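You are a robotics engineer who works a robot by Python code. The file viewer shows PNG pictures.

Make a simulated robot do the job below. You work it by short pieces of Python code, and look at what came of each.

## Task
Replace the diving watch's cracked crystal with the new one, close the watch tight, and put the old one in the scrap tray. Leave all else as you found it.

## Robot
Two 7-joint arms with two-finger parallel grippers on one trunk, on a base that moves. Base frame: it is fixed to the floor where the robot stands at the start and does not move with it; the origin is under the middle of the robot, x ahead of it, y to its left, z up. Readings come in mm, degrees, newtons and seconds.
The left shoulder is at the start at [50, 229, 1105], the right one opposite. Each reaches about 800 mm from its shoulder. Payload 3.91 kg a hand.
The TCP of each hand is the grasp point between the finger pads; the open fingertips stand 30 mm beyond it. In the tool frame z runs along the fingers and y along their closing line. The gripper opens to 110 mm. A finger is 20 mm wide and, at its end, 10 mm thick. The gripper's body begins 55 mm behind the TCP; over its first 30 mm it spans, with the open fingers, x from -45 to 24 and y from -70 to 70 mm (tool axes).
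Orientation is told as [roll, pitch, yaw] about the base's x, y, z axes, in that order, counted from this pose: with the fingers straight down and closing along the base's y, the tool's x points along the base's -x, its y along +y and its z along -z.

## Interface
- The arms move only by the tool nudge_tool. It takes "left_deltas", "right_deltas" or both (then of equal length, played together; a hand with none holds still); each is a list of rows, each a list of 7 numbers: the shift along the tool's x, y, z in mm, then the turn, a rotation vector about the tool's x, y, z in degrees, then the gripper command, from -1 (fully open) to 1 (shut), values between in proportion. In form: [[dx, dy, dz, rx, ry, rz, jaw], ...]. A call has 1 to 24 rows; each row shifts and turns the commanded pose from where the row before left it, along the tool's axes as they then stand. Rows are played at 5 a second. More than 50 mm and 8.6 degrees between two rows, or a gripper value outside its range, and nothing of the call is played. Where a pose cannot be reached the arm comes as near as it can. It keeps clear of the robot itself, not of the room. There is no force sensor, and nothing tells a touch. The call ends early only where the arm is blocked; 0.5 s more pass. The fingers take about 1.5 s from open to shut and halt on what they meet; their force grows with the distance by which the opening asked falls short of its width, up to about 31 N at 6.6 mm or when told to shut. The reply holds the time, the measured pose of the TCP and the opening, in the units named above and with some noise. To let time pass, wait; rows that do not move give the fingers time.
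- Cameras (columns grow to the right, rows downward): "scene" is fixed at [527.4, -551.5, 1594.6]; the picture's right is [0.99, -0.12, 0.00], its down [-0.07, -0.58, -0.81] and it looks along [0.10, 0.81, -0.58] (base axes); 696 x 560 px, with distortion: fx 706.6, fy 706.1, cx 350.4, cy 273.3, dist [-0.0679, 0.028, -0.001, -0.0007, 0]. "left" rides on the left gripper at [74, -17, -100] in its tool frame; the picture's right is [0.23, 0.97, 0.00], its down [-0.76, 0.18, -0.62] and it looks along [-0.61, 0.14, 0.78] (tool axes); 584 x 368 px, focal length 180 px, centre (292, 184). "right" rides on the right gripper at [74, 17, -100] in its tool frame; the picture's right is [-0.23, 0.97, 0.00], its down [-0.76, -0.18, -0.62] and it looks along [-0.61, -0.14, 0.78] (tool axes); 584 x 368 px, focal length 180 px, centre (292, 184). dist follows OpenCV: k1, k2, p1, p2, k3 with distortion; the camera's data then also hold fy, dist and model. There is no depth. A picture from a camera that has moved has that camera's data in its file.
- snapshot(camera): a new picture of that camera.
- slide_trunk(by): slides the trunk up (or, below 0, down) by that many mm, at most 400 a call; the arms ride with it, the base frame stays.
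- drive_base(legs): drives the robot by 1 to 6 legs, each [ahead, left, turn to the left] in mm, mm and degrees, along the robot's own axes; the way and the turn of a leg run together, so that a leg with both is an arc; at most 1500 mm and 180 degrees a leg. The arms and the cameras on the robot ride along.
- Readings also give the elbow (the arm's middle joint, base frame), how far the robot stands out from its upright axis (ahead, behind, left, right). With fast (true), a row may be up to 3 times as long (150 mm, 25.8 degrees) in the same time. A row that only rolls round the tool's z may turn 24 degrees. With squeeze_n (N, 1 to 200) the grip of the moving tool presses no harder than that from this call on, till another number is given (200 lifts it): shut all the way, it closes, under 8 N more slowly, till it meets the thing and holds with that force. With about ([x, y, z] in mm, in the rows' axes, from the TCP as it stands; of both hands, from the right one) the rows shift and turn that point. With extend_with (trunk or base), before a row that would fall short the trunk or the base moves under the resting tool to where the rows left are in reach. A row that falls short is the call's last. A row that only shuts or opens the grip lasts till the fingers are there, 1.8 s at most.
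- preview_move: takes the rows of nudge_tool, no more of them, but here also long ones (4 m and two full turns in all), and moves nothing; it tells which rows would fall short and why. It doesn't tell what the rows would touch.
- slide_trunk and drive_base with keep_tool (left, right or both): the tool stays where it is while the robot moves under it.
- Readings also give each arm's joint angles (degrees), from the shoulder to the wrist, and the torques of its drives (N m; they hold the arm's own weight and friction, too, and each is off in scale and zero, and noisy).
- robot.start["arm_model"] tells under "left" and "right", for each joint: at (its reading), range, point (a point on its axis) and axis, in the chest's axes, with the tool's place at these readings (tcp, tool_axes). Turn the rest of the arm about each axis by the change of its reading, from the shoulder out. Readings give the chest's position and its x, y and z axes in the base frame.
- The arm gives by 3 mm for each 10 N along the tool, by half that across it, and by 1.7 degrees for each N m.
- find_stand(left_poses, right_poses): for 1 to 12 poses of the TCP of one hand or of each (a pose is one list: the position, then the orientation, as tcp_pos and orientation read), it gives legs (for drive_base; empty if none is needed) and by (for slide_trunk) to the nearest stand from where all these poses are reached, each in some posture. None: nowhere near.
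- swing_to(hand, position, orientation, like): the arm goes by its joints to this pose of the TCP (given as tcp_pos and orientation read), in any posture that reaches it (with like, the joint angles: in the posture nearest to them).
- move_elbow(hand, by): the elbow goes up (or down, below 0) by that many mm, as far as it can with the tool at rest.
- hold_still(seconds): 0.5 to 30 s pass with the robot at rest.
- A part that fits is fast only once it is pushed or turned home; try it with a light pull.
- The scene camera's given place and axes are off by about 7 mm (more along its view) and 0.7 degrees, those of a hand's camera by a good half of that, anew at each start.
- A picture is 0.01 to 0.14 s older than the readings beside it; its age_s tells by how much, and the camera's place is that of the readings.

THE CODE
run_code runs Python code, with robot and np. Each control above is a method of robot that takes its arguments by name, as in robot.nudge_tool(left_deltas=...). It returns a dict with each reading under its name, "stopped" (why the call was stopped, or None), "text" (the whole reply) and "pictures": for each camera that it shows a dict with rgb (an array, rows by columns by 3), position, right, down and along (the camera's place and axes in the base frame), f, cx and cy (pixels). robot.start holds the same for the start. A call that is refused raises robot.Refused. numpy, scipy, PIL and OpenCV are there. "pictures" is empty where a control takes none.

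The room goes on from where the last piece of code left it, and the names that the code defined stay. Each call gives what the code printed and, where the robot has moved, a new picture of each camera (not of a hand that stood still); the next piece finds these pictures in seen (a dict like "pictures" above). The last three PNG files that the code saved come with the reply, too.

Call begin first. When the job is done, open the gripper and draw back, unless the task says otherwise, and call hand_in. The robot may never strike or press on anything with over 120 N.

Request:
begin()

```text
The code runs in /workdir/runs/start0.
time_s: 0.0
left_tcp_pos: [347.5, 442.1, 994.3]
left_orientation: [0.0, 0.0, 0.2]
left_width: 109.7
left_joint angles: [6.4, 109.8, -5.5, 111.9, 108.8, -83.9, 19.0]
left_joint torques: [5.91, 10.84, 6.04, -1.0, 0.12, 0.03, -0.01]
left_elbow: [56.3, 521.4, 1212.2]
right_tcp_pos: [500.3, -343.6, 1019.7]
right_orientation: [0.0, 0.1, -0.1]
right_width: 109.8
right_joint angles: [98.0, 55.6, -82.5, 85.1, -86.5, 104.4, -149.6]
right_joint torques: [11.52, -0.91, 5.97, -1.2, 0.18, 0.07, 0.07]
right_elbow: [237.7, -472.9, 1134.0]
trunk travel left (down, up): [-325.0, 178.0]
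robot x, y, heading: [1.1, -2.7, 0.2]
stands out: [547.0, 295.0, 588.0, 537.0]
chest position: [0.6, 0.4, 1105.9]
chest axes: [[1.0, 0.0, 0.0], [0.0, 1.0, 0.0], [0.0, 0.0, 1.0]]
at 0 s; pictures: scene, right, left
```

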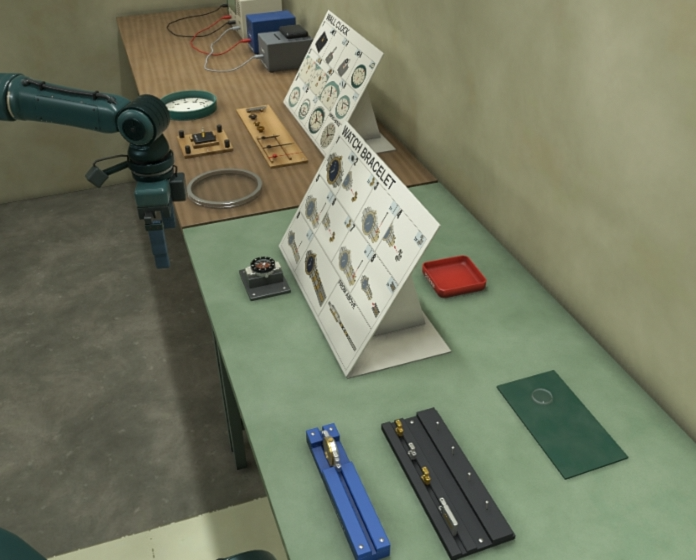

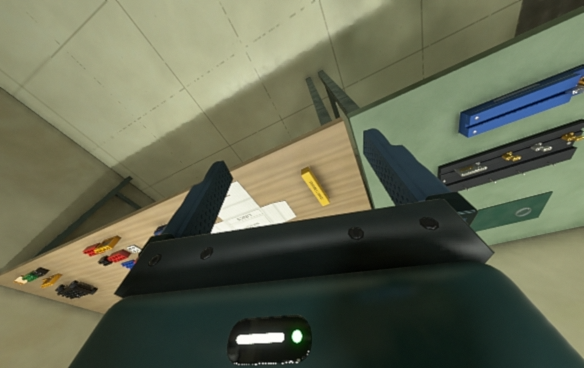

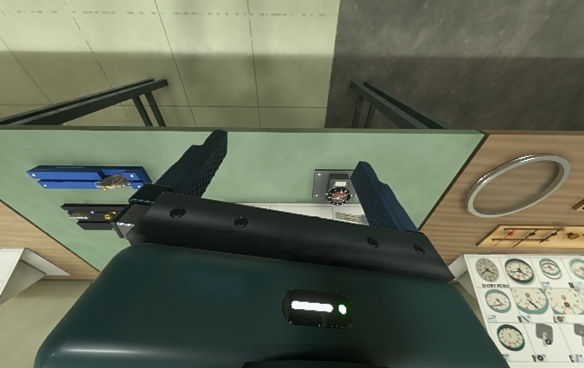

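```python
from PIL import Image
import cv2, json
print(robot.start.keys())
print(robot.start['arm_model'])
P=robot.start['pictures']
for k,v in P.items():
    print(k,{a:b for a,b in v.items() if a!='rgb'})
def crop(img,x0,y0,x1,y1,s,name):
    im=Image.fromarray(img[y0:y1,x0:x1]).resize((int((x1-x0)*s),int((y1-y0)*s)),Image.BICUBIC); im.save(name)
crop(P['scene']['rgb'],220,110,500,390,4,'a.png')
crop(P['scene']['rgb'],280,350,660,560,3,'b.png')
crop(P['left']['rgb'],280,140,400,230,8,'c.png')
```

```text
dict_keys(['stopped', 'text', 'time_s', 'left_tcp_pos', 'left_orientation', 'left_width', 'left_joint angles', 'left_joint torques', 'left_elbow', 'right_tcp_pos', 'right_orientation', 'right_width', 'right_joint angles', 'right_joint torques', 'right_elbow', 'trunk travel left (down, up)', 'robot x, y, heading', 'stands out', 'chest position', 'chest axes', 'pictures', 'arm_model'])
{'left': {'at': [6.41, 109.85, -5.47, 111.91, 108.82, -83.89, 18.96], 'range': [[-66.0, 170.0], [-23.0, 147.0], [-147.0, 147.0], [2.0, 144.0], [-164.0, 164.0], [-115.0, 115.0], [-172.0, 172.0]], 'point': [[50.0, 164.6, 0.0], [50.0, 229.0, 0.0], [46.5, 316.5, 31.4], [58.2, 521.2, 105.0], [155.3, 508.1, 101.3], [347.3, 442.7, 79.8], [347.4, 442.7, 24.8]], 'axis': [[0.0, -1.0, 0.0], [0.9937, 0.0, 0.1117], [0.0379, -0.9406, -0.3374], [0.0099, 0.338, -0.9411], [-0.9412, 0.3209, 0.1054], [-0.3228, -0.9465, -0.0006], [-0.0012, -0.0002, 1.0]], 'slides': [False, False, False, False, False, False, False], 'tcp': [347.6, 442.7, -110.2], 'tool_axes': [[-1.0, -0.0022, -0.0012], [-0.0022, 1.0, 0.0002], [0.0012, 0.0002, -1.0]]}, 'right': {'at': [98.02, 55.6, -82.54, 85.15, -86.55, 104.38, -149.63], 'range': [[-66.0, 170.0], [-23.0, 147.0], [-147.0, 147.0], [2.0, 144.0], [-164.0, 164.0], [-115.0, 115.0],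 [-172.0, 172.0]], 'point': [[50.0, -164.6, 0.0], [50.0, -229.0, 0.0], [102.0, -305.7, 7.3], [239.3, -473.6, 29.3], [329.4, -444.1, 54.3], [500.0, -344.4, 105.0], [500.0, -344.4, 50.0]], 'axis': [[0.0, -1.0, 0.0], [0.1394, 0.0, -0.9902], [0.5595, -0.8251, 0.0788], [-0.2444, -0.0734, 0.9669], [0.8364, 0.4885, 0.2485], [-0.5044, 0.8635, 0.0003], [0.0, 0.0004, -1.0]], 'slides': [False, False, False, False, False, False, False], 'tcp': [500.0, -344.3, -85.0], 'tool_axes': [[-1.0, 0.0014, 0.0], [0.0014, 1.0, 0.0004], [0.0, 0.0004, -1.0]]}}
scene {'position': array([ 527.4, -551.5, 1594.6]), 'right': array([ 0.993 , -0.1182,  0.    ]), 'down': array([-0.0687, -0.5773, -0.8136]), 'along': array([ 0.0962,  0.8079, -0.5814]), 'f': 706.6, 'cx': 350.4, 'cy': 273.3, 'fy': 706.1, 'dist': array([-0.0679,  0.028 , -0.001 , -0.0007,  0.    ]), 'model': 'radial', 'age_s': 0.093}
right {'position': array([ 427.2, -326.9, 1119.4]), 'right': array([0.2277, 0.9737, 0.0011]), 'down': array([ 0.7616, -0.1788,  0.6229]), 'along': array([ 0.6067, -0.141 , -0.7823]), 'f': 179.6, 'cx': 292.0, 'cy': 184.0, 'age_s': 0.111}
left {'position': array([ 274.4,  423.8, 1095.1]), 'right': array([-2.285e-01,  9.735e-01,  2.000e-04]), 'down': array([0.7611, 0.1785, 0.6236]), 'along': array([ 0.607 ,  0.1427, -0.7818]), 'f': 179.6, 'cx': 292.0, 'cy': 184.0, 'age_s': 0.096}
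at 0 s; pictures: a.png, b.png, c.png
```

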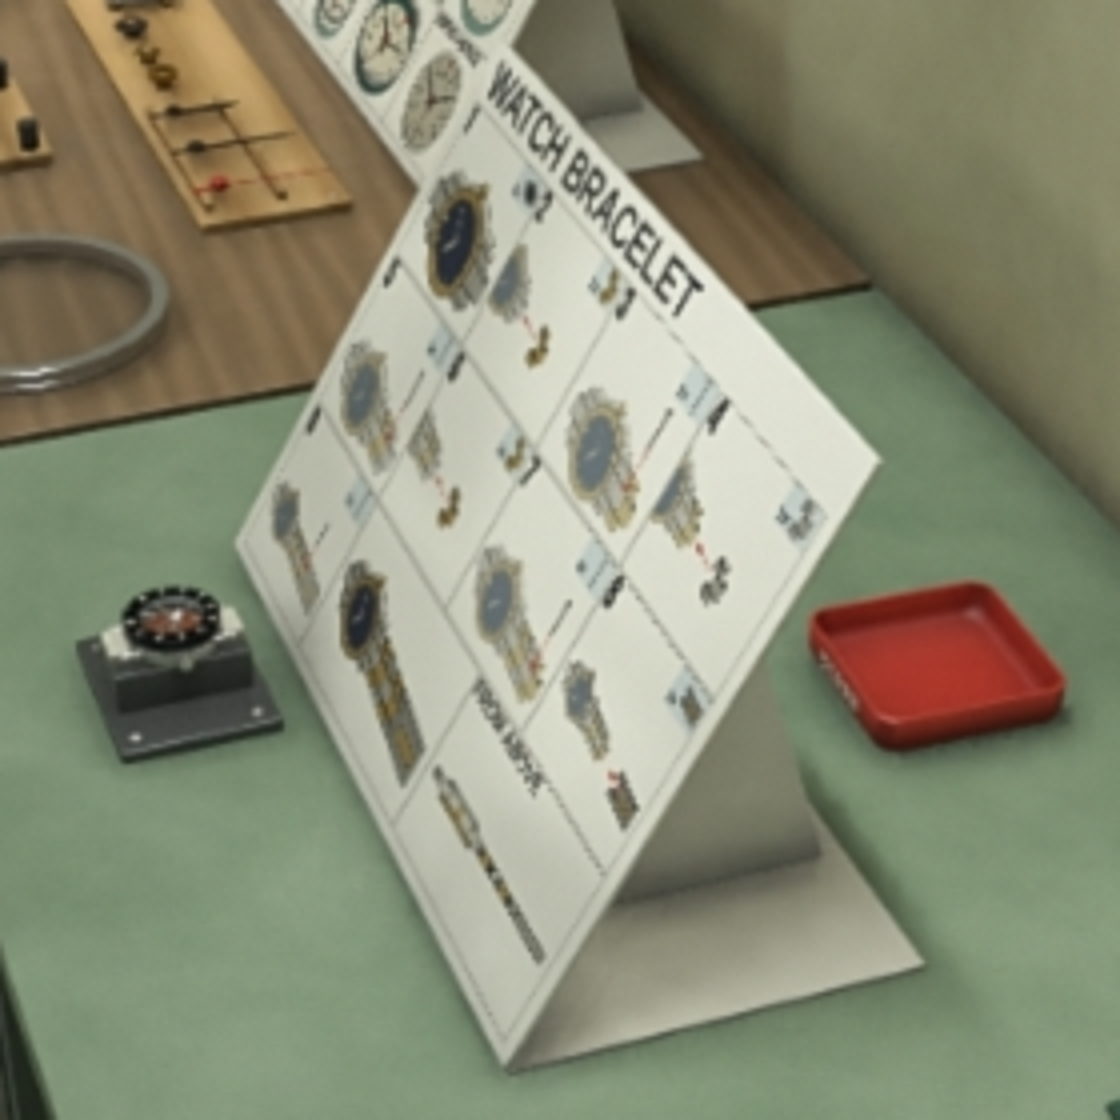

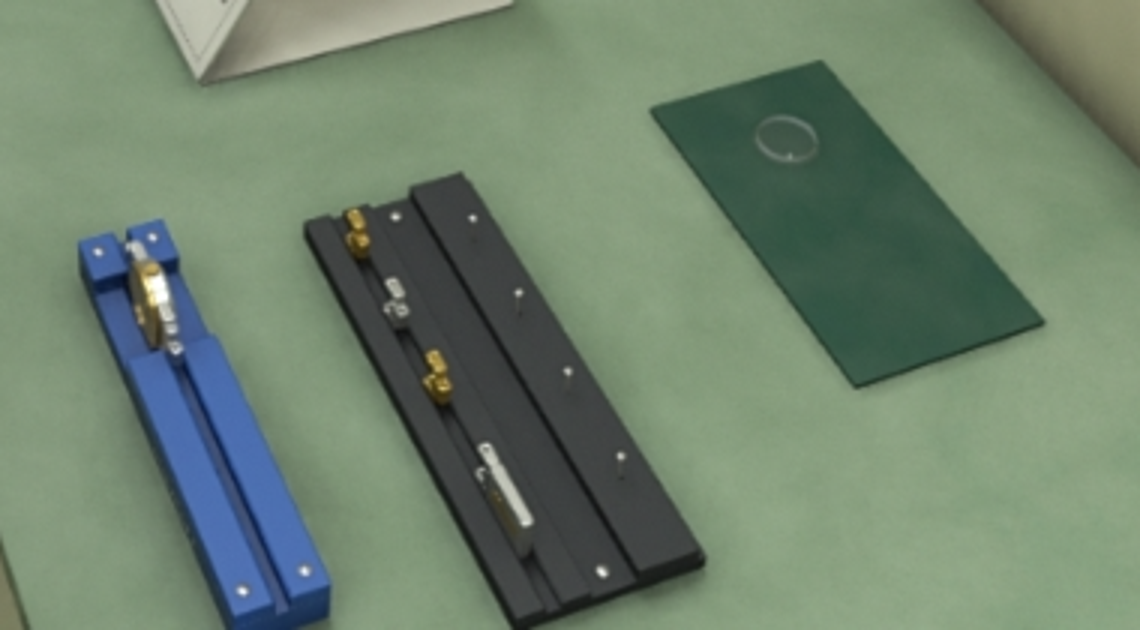

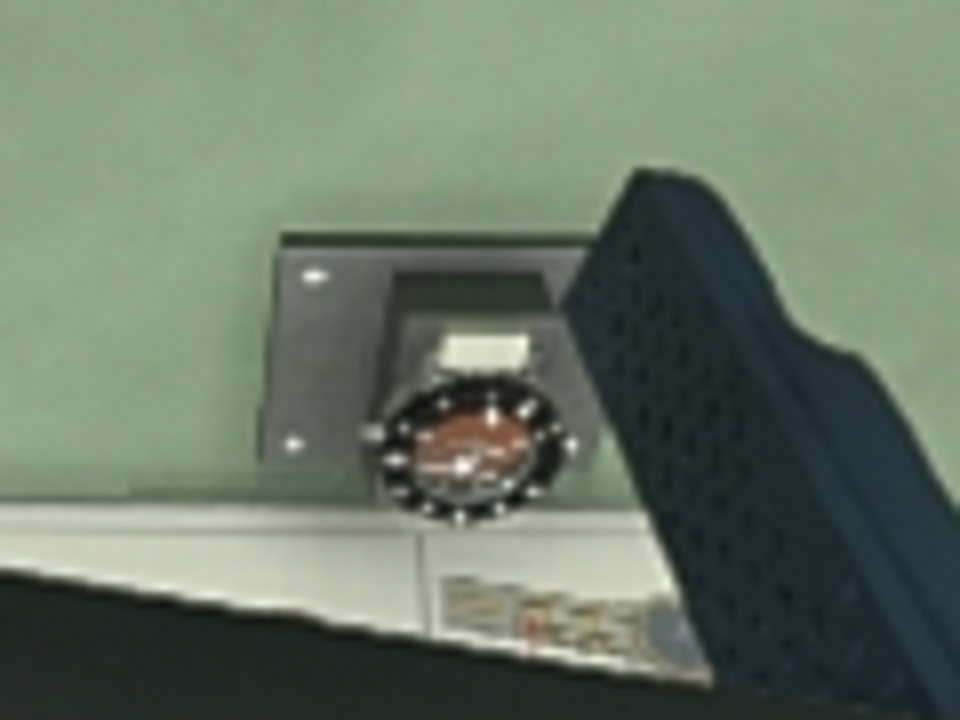

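```python
from scipy.spatial.transform import Rotation as Rot
np.set_printoptions(precision=2,suppress=True,linewidth=160)
def ray(c,u,v):
    x=(u-c['cx'])/c['f']; y=(v-c['cy'])/c.get('fy',c['f'])
    if 'dist' in c:
        K=np.array([[c['f'],0,c['cx']],[0,c['fy'],c['cy']],[0,0,1]])
        x,y=cv2.undistortPoints(np.array([[[u,v]]],float),K,np.array(c['dist']))[0,0]
    d=x*np.array(c['right'])+y*np.array(c['down'])+np.array(c['along'])
    return np.array(c['position'],float),d/np.linalg.norm(d)
def proj(c,p):
    q=np.asarray(p,float)-c['position']
    z=q@c['along']; x=q@c['right']/z; y=q@c['down']/z
    if 'dist' in c:
        k1,k2,p1,p2,k3=c['dist']; r2=x*x+y*y; g=1+k1*r2+k2*r2*r2+k3*r2**3
        x,y=x*g+2*p1*x*y+p2*(r2+2*x*x), y*g+p1*(r2+2*y*y)+2*p2*x*y
    return np.stack([c['cx']+c['f']*x,c['cy']+c.get('fy',c['f'])*y],-1)
def onz(c,u,v,z):
    o,d=ray(c,u,v); return o+d*(z-o[2])/d[2]
def tri(obs):
    A=np.zeros((3,3));b=np.zeros(3)
    for c,u,v in obs:
        o,d=ray(c,u,v); M=np.eye(3)-np.outer(d,d); A+=M;b+=M@o
    p=np.linalg.solve(A,b)
    return p,[np.round(proj(c,p)-[u,v],1) for c,u,v in obs]
S=P['scene'];L=P['left'];Rr=P['right']
print('watch',tri([(S,220+172/4,110+617/4),(L,280+472/8,140+447/8)]))
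print('screw1',tri([(S,220+135/4,110+737/4),(L,280+314/8,140+275/8)]))
print('screw2',tri([(S,220+257/4,110+711/4),(L,280+293/8,140+442/8)]))
print('crystal',tri([(S,280+787/3,350+139/3),(Rr,523,212)]))
print('mat corner',tri([(S,280+822/3,350+61/3),(Rr,553,191)]))
```

```text
watch (array([493.14, 573.43, 822.13]), [array([ 0.4, -0.6]), array([-0.3, -0.7])])
screw1 (array([473.11, 528.46, 786.44]), [array([ 0.8, -1. ]), array([-0.4, -1.1])])
screw2 (array([530.96, 541.61, 786.72]), [array([ 0.6, -0.9]), array([-0.3, -0.8])])
crystal (array([925.23, 202.5 , 784.93]), [array([-0.1, -0.2]), array([-0.2,  0. ])])
mat corner (array([1021.35,  411.23,  658.62]), [array([-10.6,  -9.1]), array([-12.5,   2.8])])
at 0 s; pictures: none, as the robot has not moved
```

```python
zt=780
for n,(u,v) in dict(card_bl=(220+237/4,110+545/4),card_br=(220+508/4,110+1070/4),card_foot=(220+924/4,110+965/4),tray_near=(220+885/4,110+748/4),tray_right=(220+1062/4,110+712/4),
  mat1=(280+651/3,350+109/3),mat2=(280+822/3,350+61/3),mat3=(280+1044/3,350+322/3),mat4=(280+856/3,350+386/3),
  edge1=(182,228),edge2=(287,555),back1=(438,181),back2=(694,438),hold1=(220+122/4,110+762/4),hold2=(220+283/4,110+728/4),hold3=(220+76/4,110+650/4),blue=(310,445),black=(383,432)).items():
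    print(n,onz(S,u,v,zt))
for z in (795,800): print('tray c',onz(S,220+937/4,110+652/4,z))
# card top corner: same y as bottom corner
o,d=ray(S,220+880/4,110+460/4); yb=onz(S,220+508/4,110+1070/4,zt)[1]; print('card top',o+d*(yb-o[1])/d[1])
crop(P['right']['rgb'],420,60,584,250,6,'a.png')
```

```text
card_bl [525.62 694.97 780.  ]
card_br [621.75 287.96 780.  ]
card_foot [806.86 330.59 780.  ]
tray_near [824.14 483.22 780.  ]
tray_right [915.61 500.97 780.  ]
mat1 [861.63 237.86 780.  ]
mat2 [967.5  262.47 780.  ]
mat3 [1012.23   69.8   780.  ]
mat4 [906.28  45.04 780.  ]
edge1 [316.7  793.12 780.  ]
edge2 [508.11 -27.3  780.  ]
back1 [919.53 938.94 780.  ]
back2 [1128.9    91.46  780.  ]
hold1 [464.9  515.07 780.  ]
hold2 [541.61 532.78 780.  ]
hold3 [442.52 609.29 780.  ]
blue [550.81 151.82 780.  ]
black [662.34 164.14 780.  ]
tray c [861.   536.61 795.  ]
tray c [858.91 529.8  800.  ]
card top [ 756.34  287.96 1064.47]
at 0 s; pictures: a.png
```

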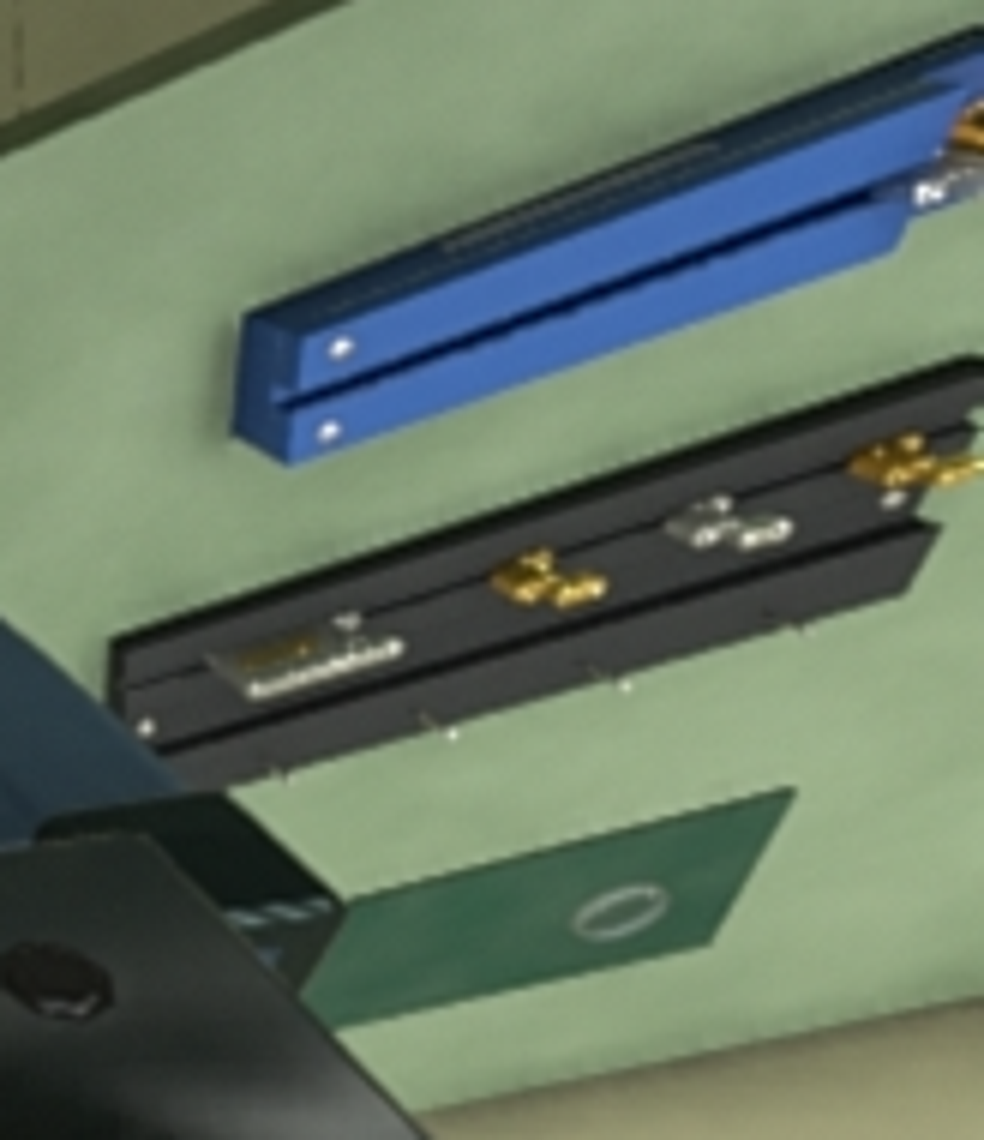

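```python
R0=np.array([[-1,0,0],[0,1,0],[0,0,-1.]])
def o2R(o): return Rot.from_euler('xyz',o,degrees=True).as_matrix()@R0
def R2o(R): return Rot.from_matrix(R@R0.T).as_euler('xyz',degrees=True)
TH=13.2
U=np.array([np.cos(np.radians(TH)),np.sin(np.radians(TH)),0]);V=np.array([-U[1],U[0],0]);Z=np.array([0,0,1.])
def B(u,v,z): return u*U+v*V+z*Z
def toB(p): p=np.asarray(p); return np.array([p@U,p@V,p[2]])
st=dict(robot.start); jaw={'left':-1.,'right':-1.}
def upd(r):
    for k,v in r.items():
        if k not in('pictures',): st[k]=v
    if r.get('stopped'): print('STOPPED:',r['stopped'])
    return r
def pose(h): return np.array(st[h+'_tcp_pos'],float),o2R(st[h+'_orientation'])
def w2j(w): return float(np.clip(1-2*w/110,-1,1))
def rows_to(p0,Ra,p1,Rb,j,mm=30,deg=7,nmin=1):
    rv=Rot.from_matrix(Ra.T@Rb).as_rotvec(degrees=True)
    n=int(max(nmin,np.ceil(np.linalg.norm(p1-p0)/mm),np.ceil(np.linalg.norm(rv)/deg)))
    rows=[];R=Ra.copy();dR=Rot.from_rotvec(rv/n,degrees=True).as_matrix()
    for i in range(n):
        rows.append([float(x) for x in list(R.T@((p1-p0)/n))+list(rv/n)+[j]]); R=R@dR
    return rows
def play(h,rows,**kw):
    for i in range(0,len(rows),24):
        r=upd(robot.nudge_tool(**{h+'_deltas':rows[i:i+24]},**kw))
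        if r.get('stopped'): print(r['text']); break
    return r
def show(h):
    p,R=pose(h); print(h,'pos',p,'B',toB(p),'ori',st[h+'_orientation'],'w',st[h+'_width'],'q',st[h+'_joint angles'],'elb',toB(st[h+'_elbow']))
def move(h,p1,o=None,j=None,mm=30,deg=7,quiet=False,**kw):
    p0,Ra=pose(h)
    Rb=Ra if o is None else (o if np.shape(o)==(3,3) else o2R(o))
    if j is not None: jaw[h]=j
    r=play(h,rows_to(p0,Ra,np.array(p1,float),Rb,jaw[h],mm,deg),**kw)
    if not quiet: show(h)
    return r
o,d=ray(S,220+880/4,110+460/4); t=(138.7-o@V)/(d@V); print('card top',toB(o+d*t))
r=move('left',B(560,446,960),[0,0,TH])
r=move('left',B(605,446,890),[0,0,TH])
print(r['text'])
c=robot.snapshot(camera='left')['pictures']['left']
u,v=proj(c,[493,573,822]).astype(int); crop(c['rgb'],u-60,v-50,u+60,v+50,9,'a.png')
```

```text
card top [ 818.94  138.7  1042.95]
left pos [442.3 560.9 962.5] B [558.7  445.08 962.5 ] ori [0.1, 0.1, 13.3] w 109.7 q [-36.8, 118.0, 16.6, 72.0, 119.0, -76.4, 4.6] elb [ 264.94  452.97 1215.2 ]
left pos [487.7 573.  887.1] B [605.66 446.49 887.1 ] ori [0.0, -0.1, 13.3] w 109.7 q [-61.5, 124.5, 25.5, 56.0, 128.1, -68.4, -2.9] elb [ 323.9   416.65 1175.8 ]
time_s: 2.8
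left_tcp_pos: [487.7, 573.0, 887.1]
left_orientation: [0.0, -0.1, 13.3]
left_width: 109.7
left_joint angles: [-61.5, 124.5, 25.5, 56.0, 128.1, -68.4, -2.9]
left_joint torques: [11.73, 6.52, 3.8, -2.5, -0.02, 0.11, 0.02]
left_elbow: [220.2, 479.6, 1175.8]
right_tcp_pos: [500.3, -343.7, 1019.8]
right_orientation: [0.0, 0.1, -0.1]
right_width: 109.8
right_joint angles: [98.0, 55.6, -82.5, 85.2, -86.6, 104.4, -149.6]
right_joint torques: [11.4, -0.95, 5.91, -1.44, 0.2, 0.1, 0.05]
right_elbow: [237.7, -472.9, 1134.0]
left joints allow a turn about the tool's z of: [170.0, -190.0]
trunk travel left (down, up): [-325.0, 178.0]
robot x, y, heading: [1.1, -2.7, 0.2]
stands out: [546.0, 295.0, 644.0, 537.0]
chest position: [0.5, 0.3, 1105.9]
chest axes: [[1.0, 0.0, 0.0002], [0.0, 1.0, 0.0001], [-0.0002, -0.0001, 1.0]]
at 3 s; pictures: scene, left, a.png
```

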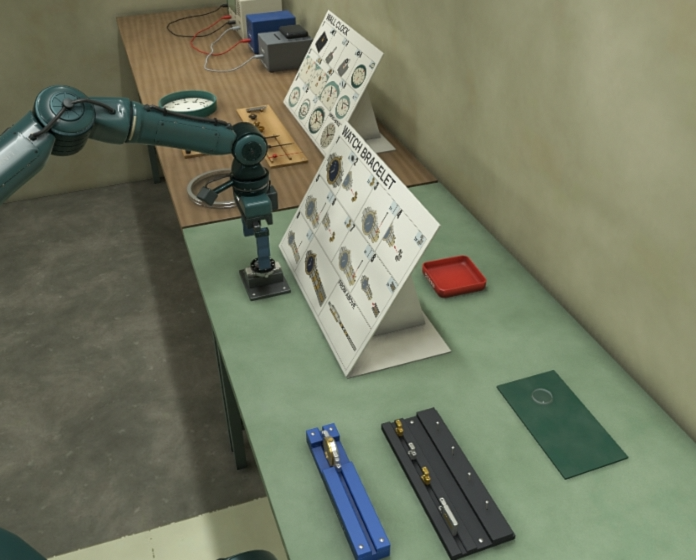

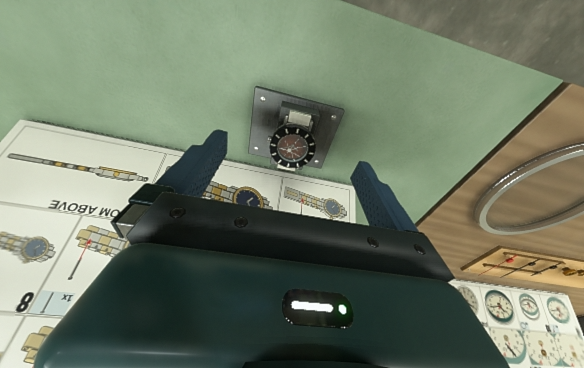

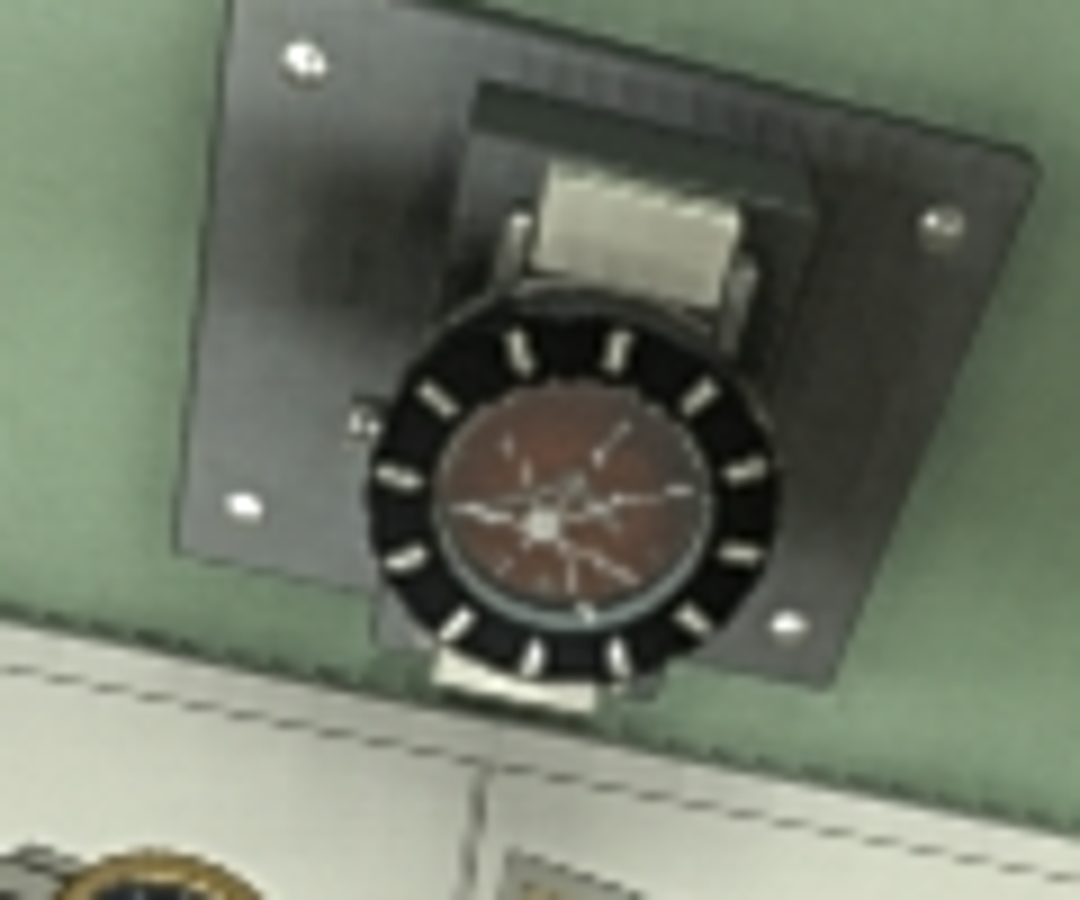

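```python
views=[c]
r=move('left',B(560,446,960),[0,0,TH])
r=move('left',[350,420,1000],[0,0,0])
p0,Ra=pose('right')
for o in ([0,0,90],[0,0,-90],[0,35,0]):
    rr=rows_to(p0,Ra,np.array([430,-343,1020.]),o2R(o),-1)
    print(o,robot.preview_move(right_deltas=rr)['text'])
```

```text
left pos [442.1 564.8 961.7] B [559.39 448.92 961.7 ] ori [0.0, -0.2, 13.3] w 109.7 q [-36.5, 117.9, 15.9, 71.7, 119.3, -75.9, 4.1] elb [ 267.42  452.18 1214.  ]
left pos [350.4 419.4 998. ] B [436.91 328.3  998.  ] ori [0.1, -0.1, -0.1] w 109.7 q [1.4, 110.0, 1.4, 114.3, 109.3, -84.3, 23.2] elb [ 184.29  492.32 1215.4 ]
[0, 0, 90] right hand would fall short: row 5, 6, 7, 8, 9, 10, 11, 12, 13 (row 5: joint 7 at its end (1 is at the shoulder); short by 4.0 mm and 7.0 degrees; another posture of the arm reaches the last pose; with extend_with the robot looks for a place from which the rows are in reach)
[0, 0, -90] every row is in reach
[0, 35, 0] every row is in reach
at 6 s; pictures: scene, left
```

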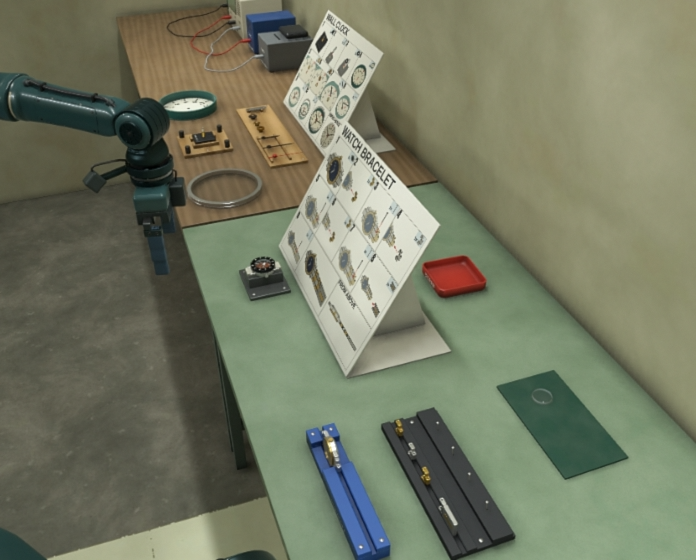

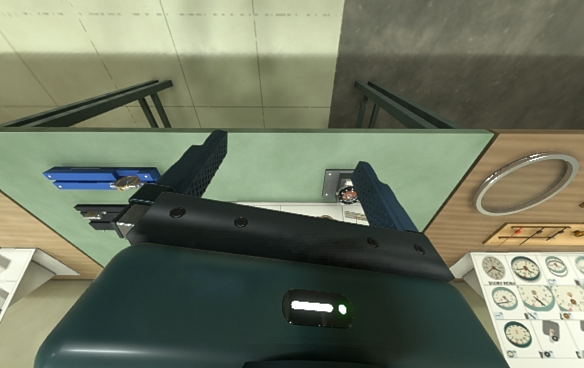

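```python
r=move('right',[400,-343,1020.],[0,0,-90])
r=move('right',[400,-343,1020.],[0,0,-179])
r=move('right',[400,-343,1020.],[0,0,-220])
c=robot.snapshot(camera='right')['pictures']['right']; crop(c['rgb'],0,0,584,368,2,'a.png'); cb=c
print(r['text'])
```

```text
right pos [ 398.6 -343.9 1020.2] B [ 309.54 -425.83 1020.2 ] ori [0.3, -0.4, -89.9] w 109.8 q [100.2, 71.1, -82.1, 110.5, -80.9, 105.2, -49.3] elb [  45.51 -540.78 1130.2 ]
right pos [ 401.  -340.9 1020.7] B [ 312.56 -423.46 1020.7 ] ori [-0.4, -0.3, -179.2] w 109.8 q [101.7, 70.7, -83.7, 109.3, -79.9, 105.0, 39.4] elb [  44.85 -538.78 1130.6 ]
right pos [ 401.2 -346.4 1019.6] B [ 311.5  -428.86 1019.6 ] ori [-0.4, 0.1, 140.1] w 109.8 q [103.2, 71.6, -85.7, 110.0, -80.2, 103.8, 79.7] elb [  42.59 -541.43 1132.2 ]
time_s: 13.2
left_tcp_pos: [350.6, 419.6, 998.1]
left_orientation: [0.0, 0.0, -0.1]
left_width: 109.7
left_joint angles: [1.2, 110.0, 1.6, 114.0, 109.5, -84.5, 23.0]
left_joint torques: [6.11, 10.33, 5.81, -1.36, 0.07, 0.01, -0.01]
left_elbow: [67.2, 522.4, 1210.3]
right_tcp_pos: [401.2, -346.4, 1019.6]
right_orientation: [-0.4, 0.1, 140.1]
right_width: 109.8
right_joint angles: [103.2, 71.6, -85.7, 110.0, -80.2, 103.8, 79.7]
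right_joint torques: [7.9, -2.23, 5.61, -1.95, 0.07, -0.05, 0.0]
right_elbow: [165.1, -517.4, 1132.2]
right joints allow a turn about the tool's z of: [90.0, -250.0]
trunk travel left (down, up): [-325.0, 178.0]
robot x, y, heading: [1.1, -2.7, 0.2]
stands out: [467.0, 295.0, 589.0, 580.0]
chest position: [1.4, -0.0, 1104.1]
chest axes: [[1.0, 0.0, 0.0], [0.0, 1.0, 0.0], [0.0, 0.0, 1.0]]
at 13 s; pictures: scene, right, a.png
```

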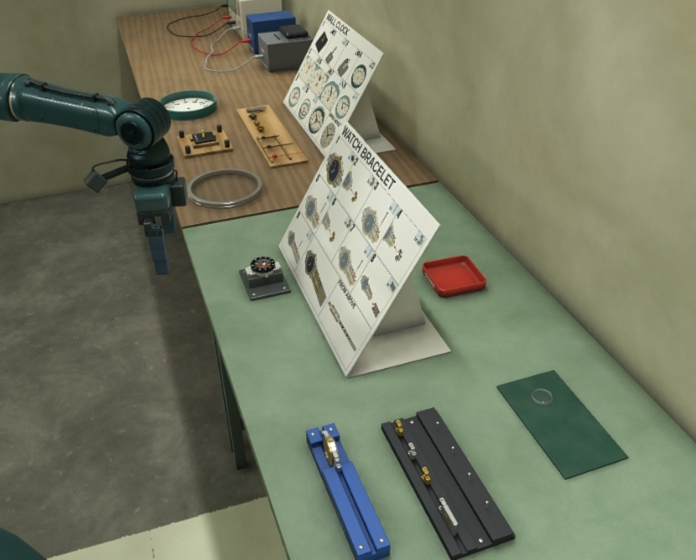

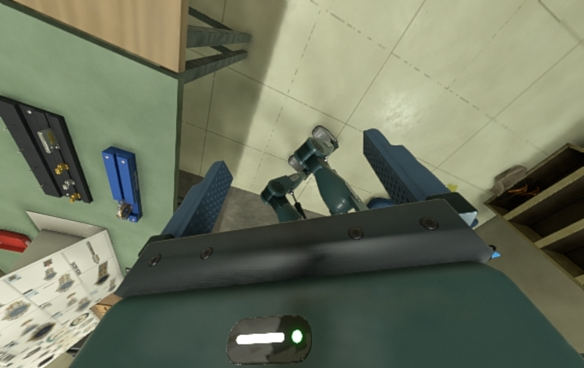

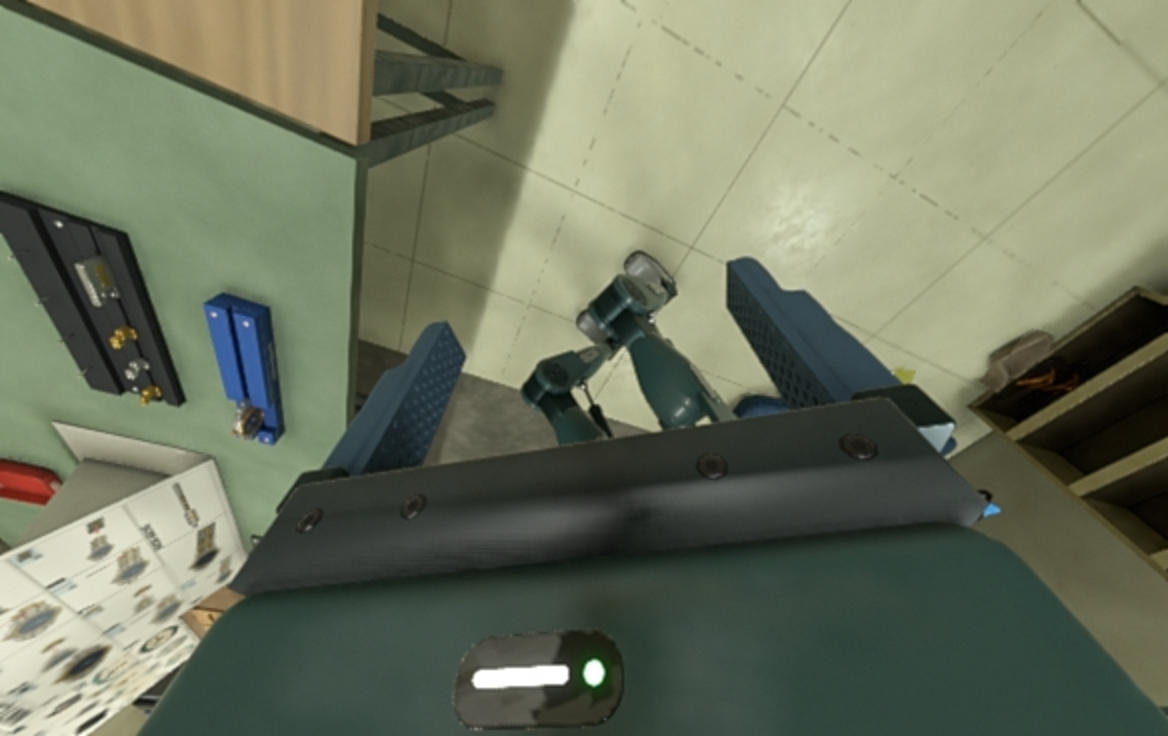

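```python
r=move('right',[430,-343,1250.],[0,-10,150])
c=robot.snapshot(camera='right')['pictures']['right']; crop(c['rgb'],0,0,584,368,2,'a.png'); cb2=c
r=move('right',[430,-200,1250.],[-20,0,230])
c=robot.snapshot(camera='right')['pictures']['right']; crop(c['rgb'],0,0,584,368,2,'b.png'); cb3=c
```

```text
right pos [ 429.5 -340.9 1252. ] B [ 340.31 -429.97 1252.  ] ori [0.1, -9.9, 150.2] w 109.8 q [154.2, 34.4, -143.3, 62.4, -37.5, 115.2, 43.1] elb [  86.93 -423.75 1331.5 ]
right pos [ 429.6 -199.5 1246.5] B [ 372.69 -292.33 1246.5 ] ori [-19.9, -0.3, -130.2] w 109.8 q [141.2, 29.9, -118.3, 64.9, -30.5, 114.8, -11.5] elb [ 143.1  -411.14 1316.1 ]
at 18 s; pictures: scene, right, a.png, b.png
```

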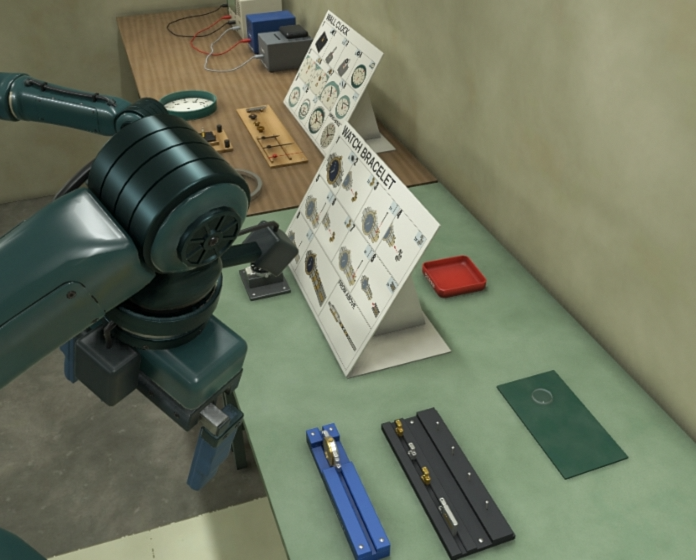

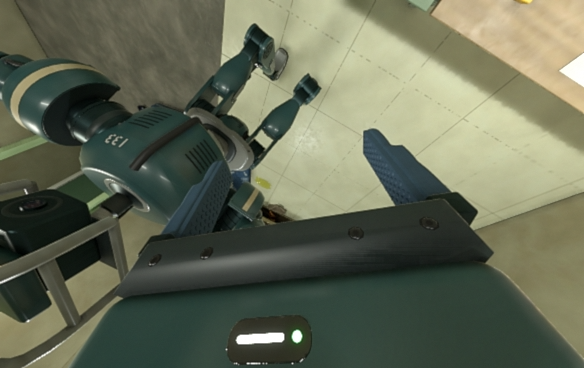

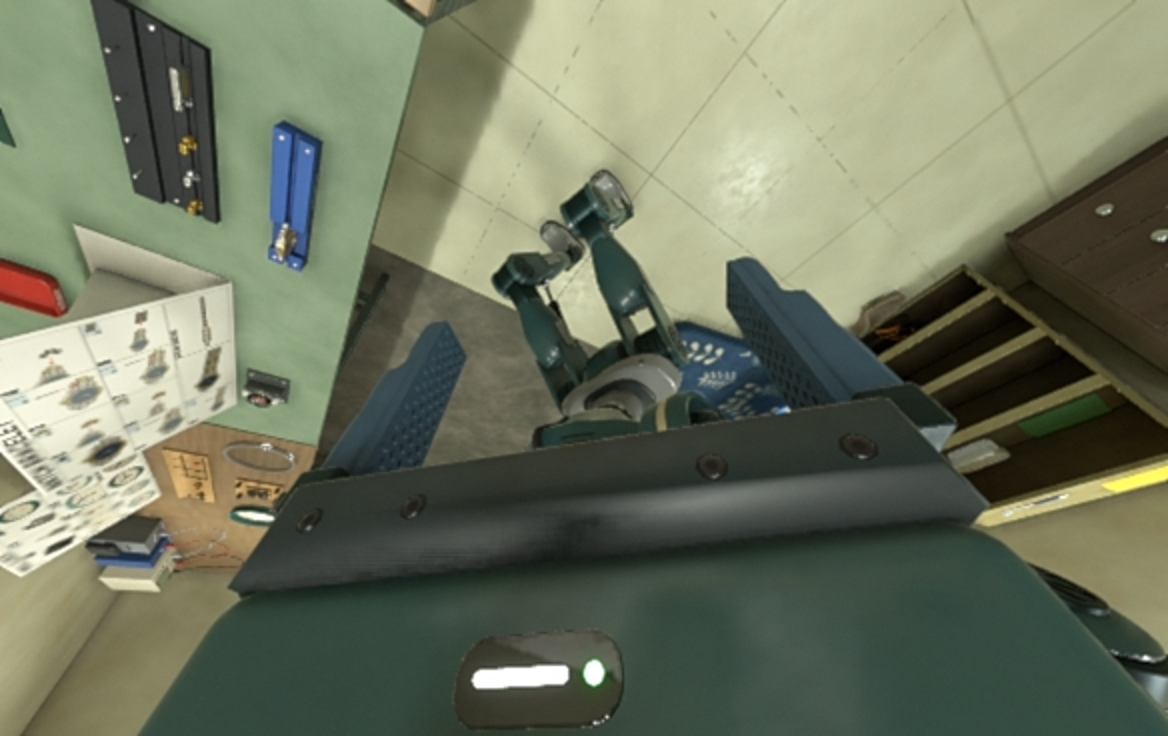

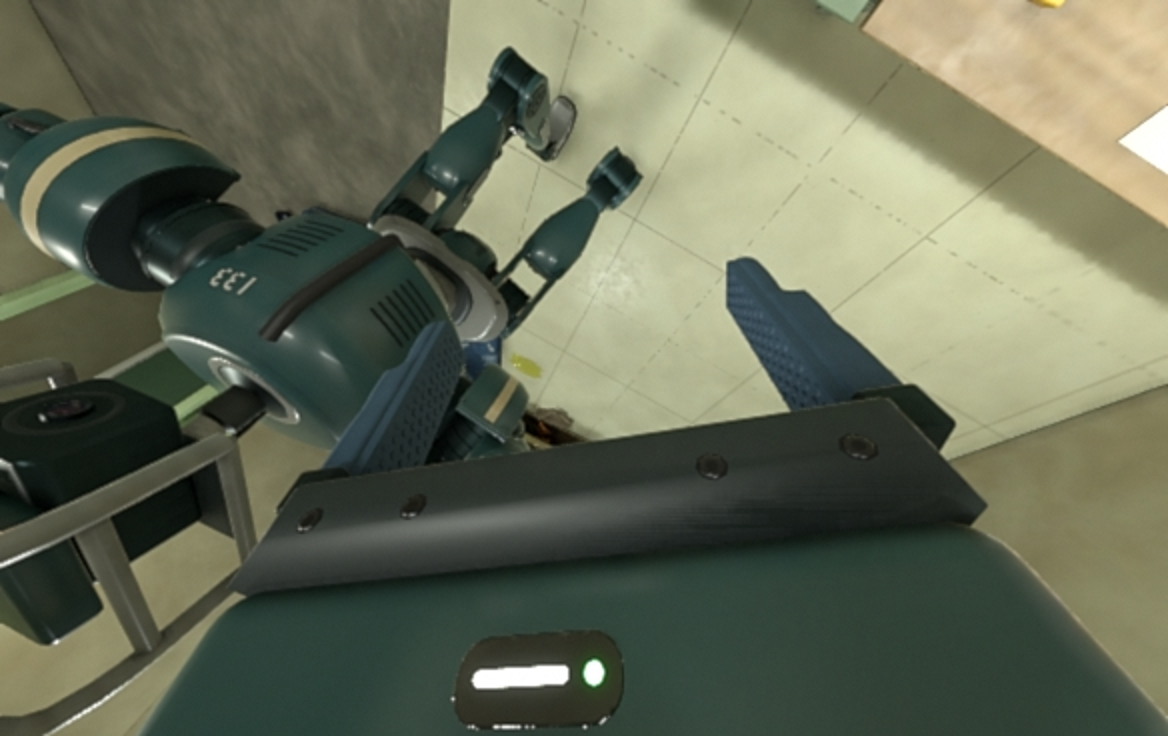

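```python
print('kneeL',tri([(cb2,503/2,275/2),(cb3,508/2,58/2)]))
print('kneeR',tri([(cb2,572/2,207/2),(cb3,617/2,157/2)]))
def ony(c,u,v,y):
    o,d=ray(c,u,v); return o+d*(y-o[1])/d[1]
for n,(u,v) in dict(chest_top=(268,335),chest_mid=(320,283),chest_low=(392,243),pelvis=(450,255),head=(70,408)).items(): print(n,ony(cb3,u/2,v/2,0))
r=move('right',[400,-343,1050.],[0,0,-150])
r=move('right',[380,-343,1020.],[0,0,-60])
r=move('right',[350,-343,1020.],[0,0,0])
print(r['text'])
```

```text
kneeL (array([127.24, 265.63, 247.17]), [array([0.3, 0.4]), array([ 0.4, -0.6])])
kneeR (array([ 169.99, -104.99,  346.57]), [array([-0.3, -0.4]), array([-0.3,  0.4])])
chest_top [ 129.8     0.   1180.78]
chest_mid [ 163.73    0.   1123.67]
chest_low [ 159.29    0.   1020.85]
pelvis [ 15.9    0.   831.79]
head [ 185.42    0.   1304.02]
right pos [ 400.6 -343.3 1050.1] B [ 311.62 -425.71 1050.1 ] ori [-0.2, 0.0, -149.8] w 109.8 q [139.4, 66.3, -124.7, 107.6, -69.1, 95.6, 6.4] elb [  28.76 -528.12 1201.8 ]
right pos [ 379.1 -343.  1020.2] B [ 290.76 -420.51 1020.2 ] ori [0.2, 0.0, -60.1] w 109.8 q [134.5, 71.8, -120.8, 114.4, -73.5, 95.5, -80.1] elb [  17.71 -536.72 1178.3 ]
right pos [ 351.1 -342.8 1021.6] B [ 263.54 -413.92 1021.6 ] ori [0.1, 0.0, 0.3] w 109.8 q [133.4, 77.0, -116.3, 120.1, -74.0, 99.2, -138.0] elb [  -3.71 -543.51 1153.4 ]
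time_s: 25.4
left_tcp_pos: [350.7, 419.5, 998.3]
left_orientation: [0.0, 0.0, -0.1]
left_width: 109.7
left_joint angles: [1.3, 110.2, 1.8, 114.0, 109.7, -84.6, 23.0]
left_joint torques: [5.75, 10.83, 5.82, -1.31, 0.07, 0.05, -0.02]
left_elbow: [68.2, 519.9, 1209.2]
right_tcp_pos: [351.1, -342.8, 1021.6]
right_orientation: [0.1, 0.0, 0.3]
right_width: 109.8
right_joint angles: [133.4, 77.0, -116.3, 120.1, -74.0, 99.2, -138.0]
right_joint torques: [6.22, -5.11, 5.32, -2.35, 0.17, 0.15, 0.01]
right_elbow: [120.5, -530.0, 1153.4]
right joints allow a turn about the tool's z of: [310.0, -30.0]
trunk travel left (down, up): [-325.0, 178.0]
robot x, y, heading: [1.1, -2.7, 0.2]
stands out: [399.0, 295.0, 589.0, 593.0]
chest position: [0.0, 0.8, 1101.9]
chest axes: [[1.0, 0.0, 0.0], [0.0, 1.0, 0.0], [0.0, 0.0, 1.0]]
at 25 s; pictures: scene, right
```

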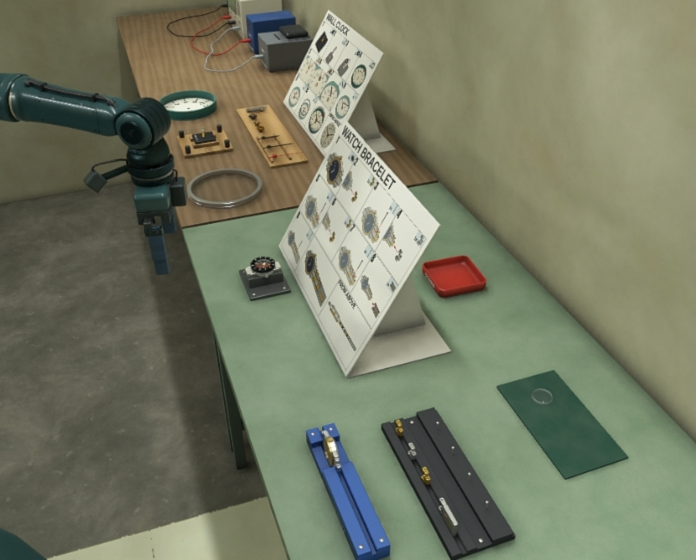

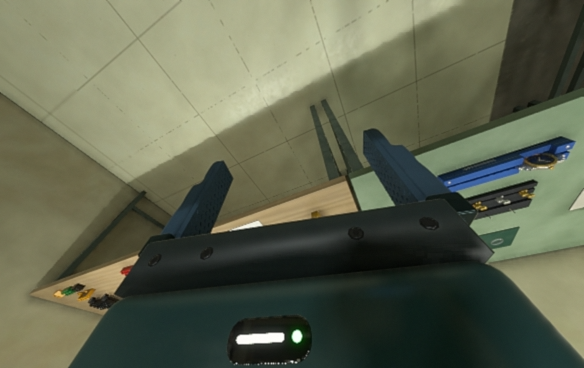

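```python
print('bench corner',toB(onz(cb,362/2,150/2,780)))
r=upd(robot.drive_base(legs=[[0,0,13.0],[140,400,0]]))
print(r['text']); print(toB([*st['robot x, y, heading'][:2],0])); show('left');show('right')
```

```text
bench corner [ 489.69 -384.05  780.  ]
time_s: 30.2
left_tcp_pos: [293.9, 903.2, 999.6]
left_orientation: [0.0, 0.0, 12.7]
left_width: 109.7
left_joint angles: [1.3, 110.1, 1.8, 114.0, 109.7, -84.6, 23.0]
left_joint torques: [6.0, 10.72, 5.85, -1.11, 0.03, 0.02, 0.03]
left_elbow: [-4.0, 938.6, 1211.9]
right_tcp_pos: [466.0, 160.1, 1018.9]
right_orientation: [0.1, 0.0, 13.1]
right_width: 109.8
right_joint angles: [133.3, 76.9, -116.3, 120.1, -74.0, 99.2, -137.9]
right_joint torques: [6.72, -4.95, 5.33, -2.16, 0.22, 0.04, 0.0]
right_elbow: [281.6, -71.7, 1155.2]
trunk travel left (down, up): [-322.0, 181.0]
robot x, y, heading: [46.2, 420.2, 13.2]
stands out: [399.0, 295.0, 589.0, 594.0]
chest position: [46.1, 415.0, 1102.7]
chest axes: [[0.9745, 0.2244, 0.0001], [-0.2244, 0.9745, 0.0005], [0.0, -0.0005, 1.0]]
[140.93 398.55   0.  ]
left pos [293.9 903.2 999.6] B [492.38 812.22 999.6 ] ori [0.0, 0.0, 12.7] w 109.7 q [1.3, 110.1, 1.8, 114.0, 109.7, -84.6, 23.0] elb [ 210.44  914.71 1211.9 ]
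right pos [ 466.   160.1 1018.9] B [ 490.25   49.46 1018.9 ] ori [0.1, 0.0, 13.1] w 109.8 q [133.3, 76.9, -116.3, 120.1, -74.0, 99.2, -137.9] elb [ 257.79 -134.11 1155.2 ]
at 30 s; pictures: scene, right, left
```

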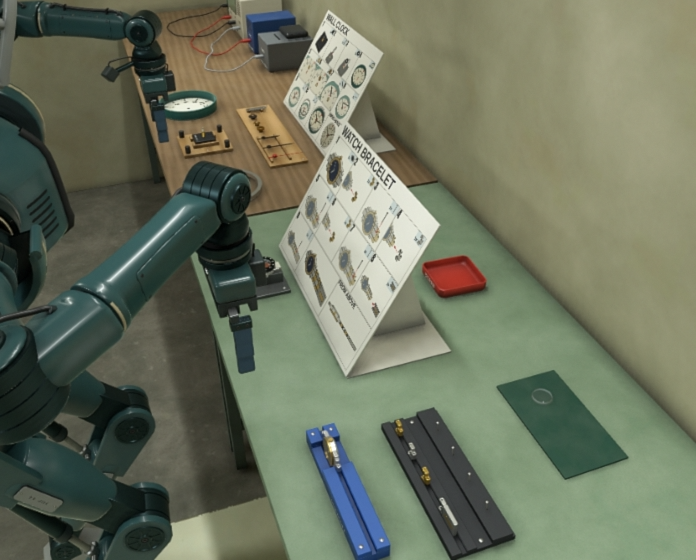

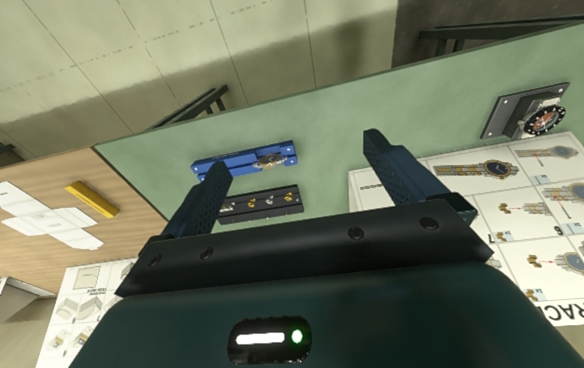

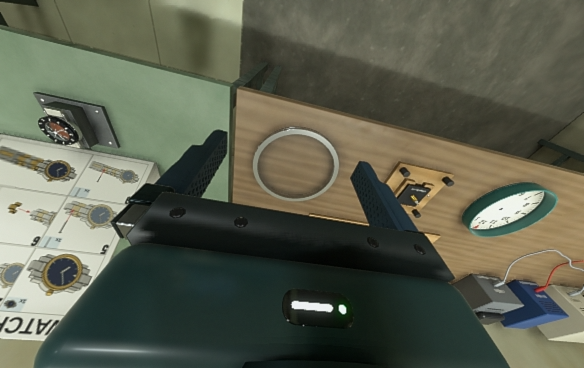

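```python
def snap(h,n=1):
    ims=[];ps=[];Rs=[];cs=[]
    for i in range(n):
        r=upd(robot.snapshot(camera=h)); c=dict(r['pictures'][h]); ims.append(c['rgb'].astype(np.float32)); cs.append(c)
        if h!='scene':
            p,R=pose(h); ps.append(p);Rs.append(R)
    c=dict(cs[-1]); c['img']=np.mean(ims,0); c['rgb']=np.clip(c['img']+.5,0,255).astype(np.uint8); c['hand']=h
    if h!='scene':
        c['tp']=np.mean(ps,0); c['tR']=Rot.from_matrix(np.array(Rs)).mean().as_matrix(); c['w']=st[h+'_width']; c['sd']=np.std(ps,0)
    return c
def zoom(c,p,hw=50,hh=45,s=10,name=None,flip=False):
    u,v=proj(c,p)
    M=np.array([[1/s,0,u-hw],[0,1/s,v-hh]])
    im=cv2.warpAffine(c['rgb'],M,(int(2*hw*s),int(2*hh*s)),flags=cv2.INTER_CUBIC|cv2.WARP_INVERSE_MAP)
    if flip: im=im[::-1,::-1]
    if name: Image.fromarray(im).save(name)
    return im
W=np.array([493,573,822.])
r=move('left',B(560,600,960),[0,0,TH])
r=move('left',B(606,446,885),[0,0,TH])
c=snap('left',4); print(c['sd']); VL=[c]
r=move('left',B(575,446,880),[0,-30,TH])
r=move('left',B(590,446,862),[0,-55,TH])
c=snap('left',4); VL.append(c); zoom(c,W,60,45,9,'a.png',True)
```

```text
left pos [408.6 710.4 959.1] B [560.02 598.33 959.1 ] ori [0.3, 0.1, 13.5] w 109.7 q [-45.3, 141.0, 42.2, 112.3, 117.5, -65.6, 53.2] elb [ 380.21  807.82 1265.3 ]
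left pos [446.6 644.8 923.1] B [582.04 525.78 923.1 ] ori [-0.3, 0.0, 13.5] w 109.7 q [-66.3, 146.8, 62.0, 105.1, 106.2, -71.3, 64.9] elb [ 440.03  776.43 1202.5 ]
[0. 0. 0.]
left pos [445.9 639.9 920. ] B [580.24 521.17 920.  ] ori [-0.4, -3.1, 13.4] w 109.7 q [-65.6, 147.2, 61.3, 107.7, 102.8, -68.8, 68.4] elb [ 439.69  774.56 1206.4 ]
left pos [448.2 634.1 916.2] B [581.16 515.   916.2 ] ori [-0.8, -7.3, 13.6] w 109.7 q [-65.9, 146.6, 61.8, 110.5, 97.3, -67.0, 72.7] elb [ 440.89  778.39 1202.  ]
at 35 s; pictures: scene, left, a.png
```

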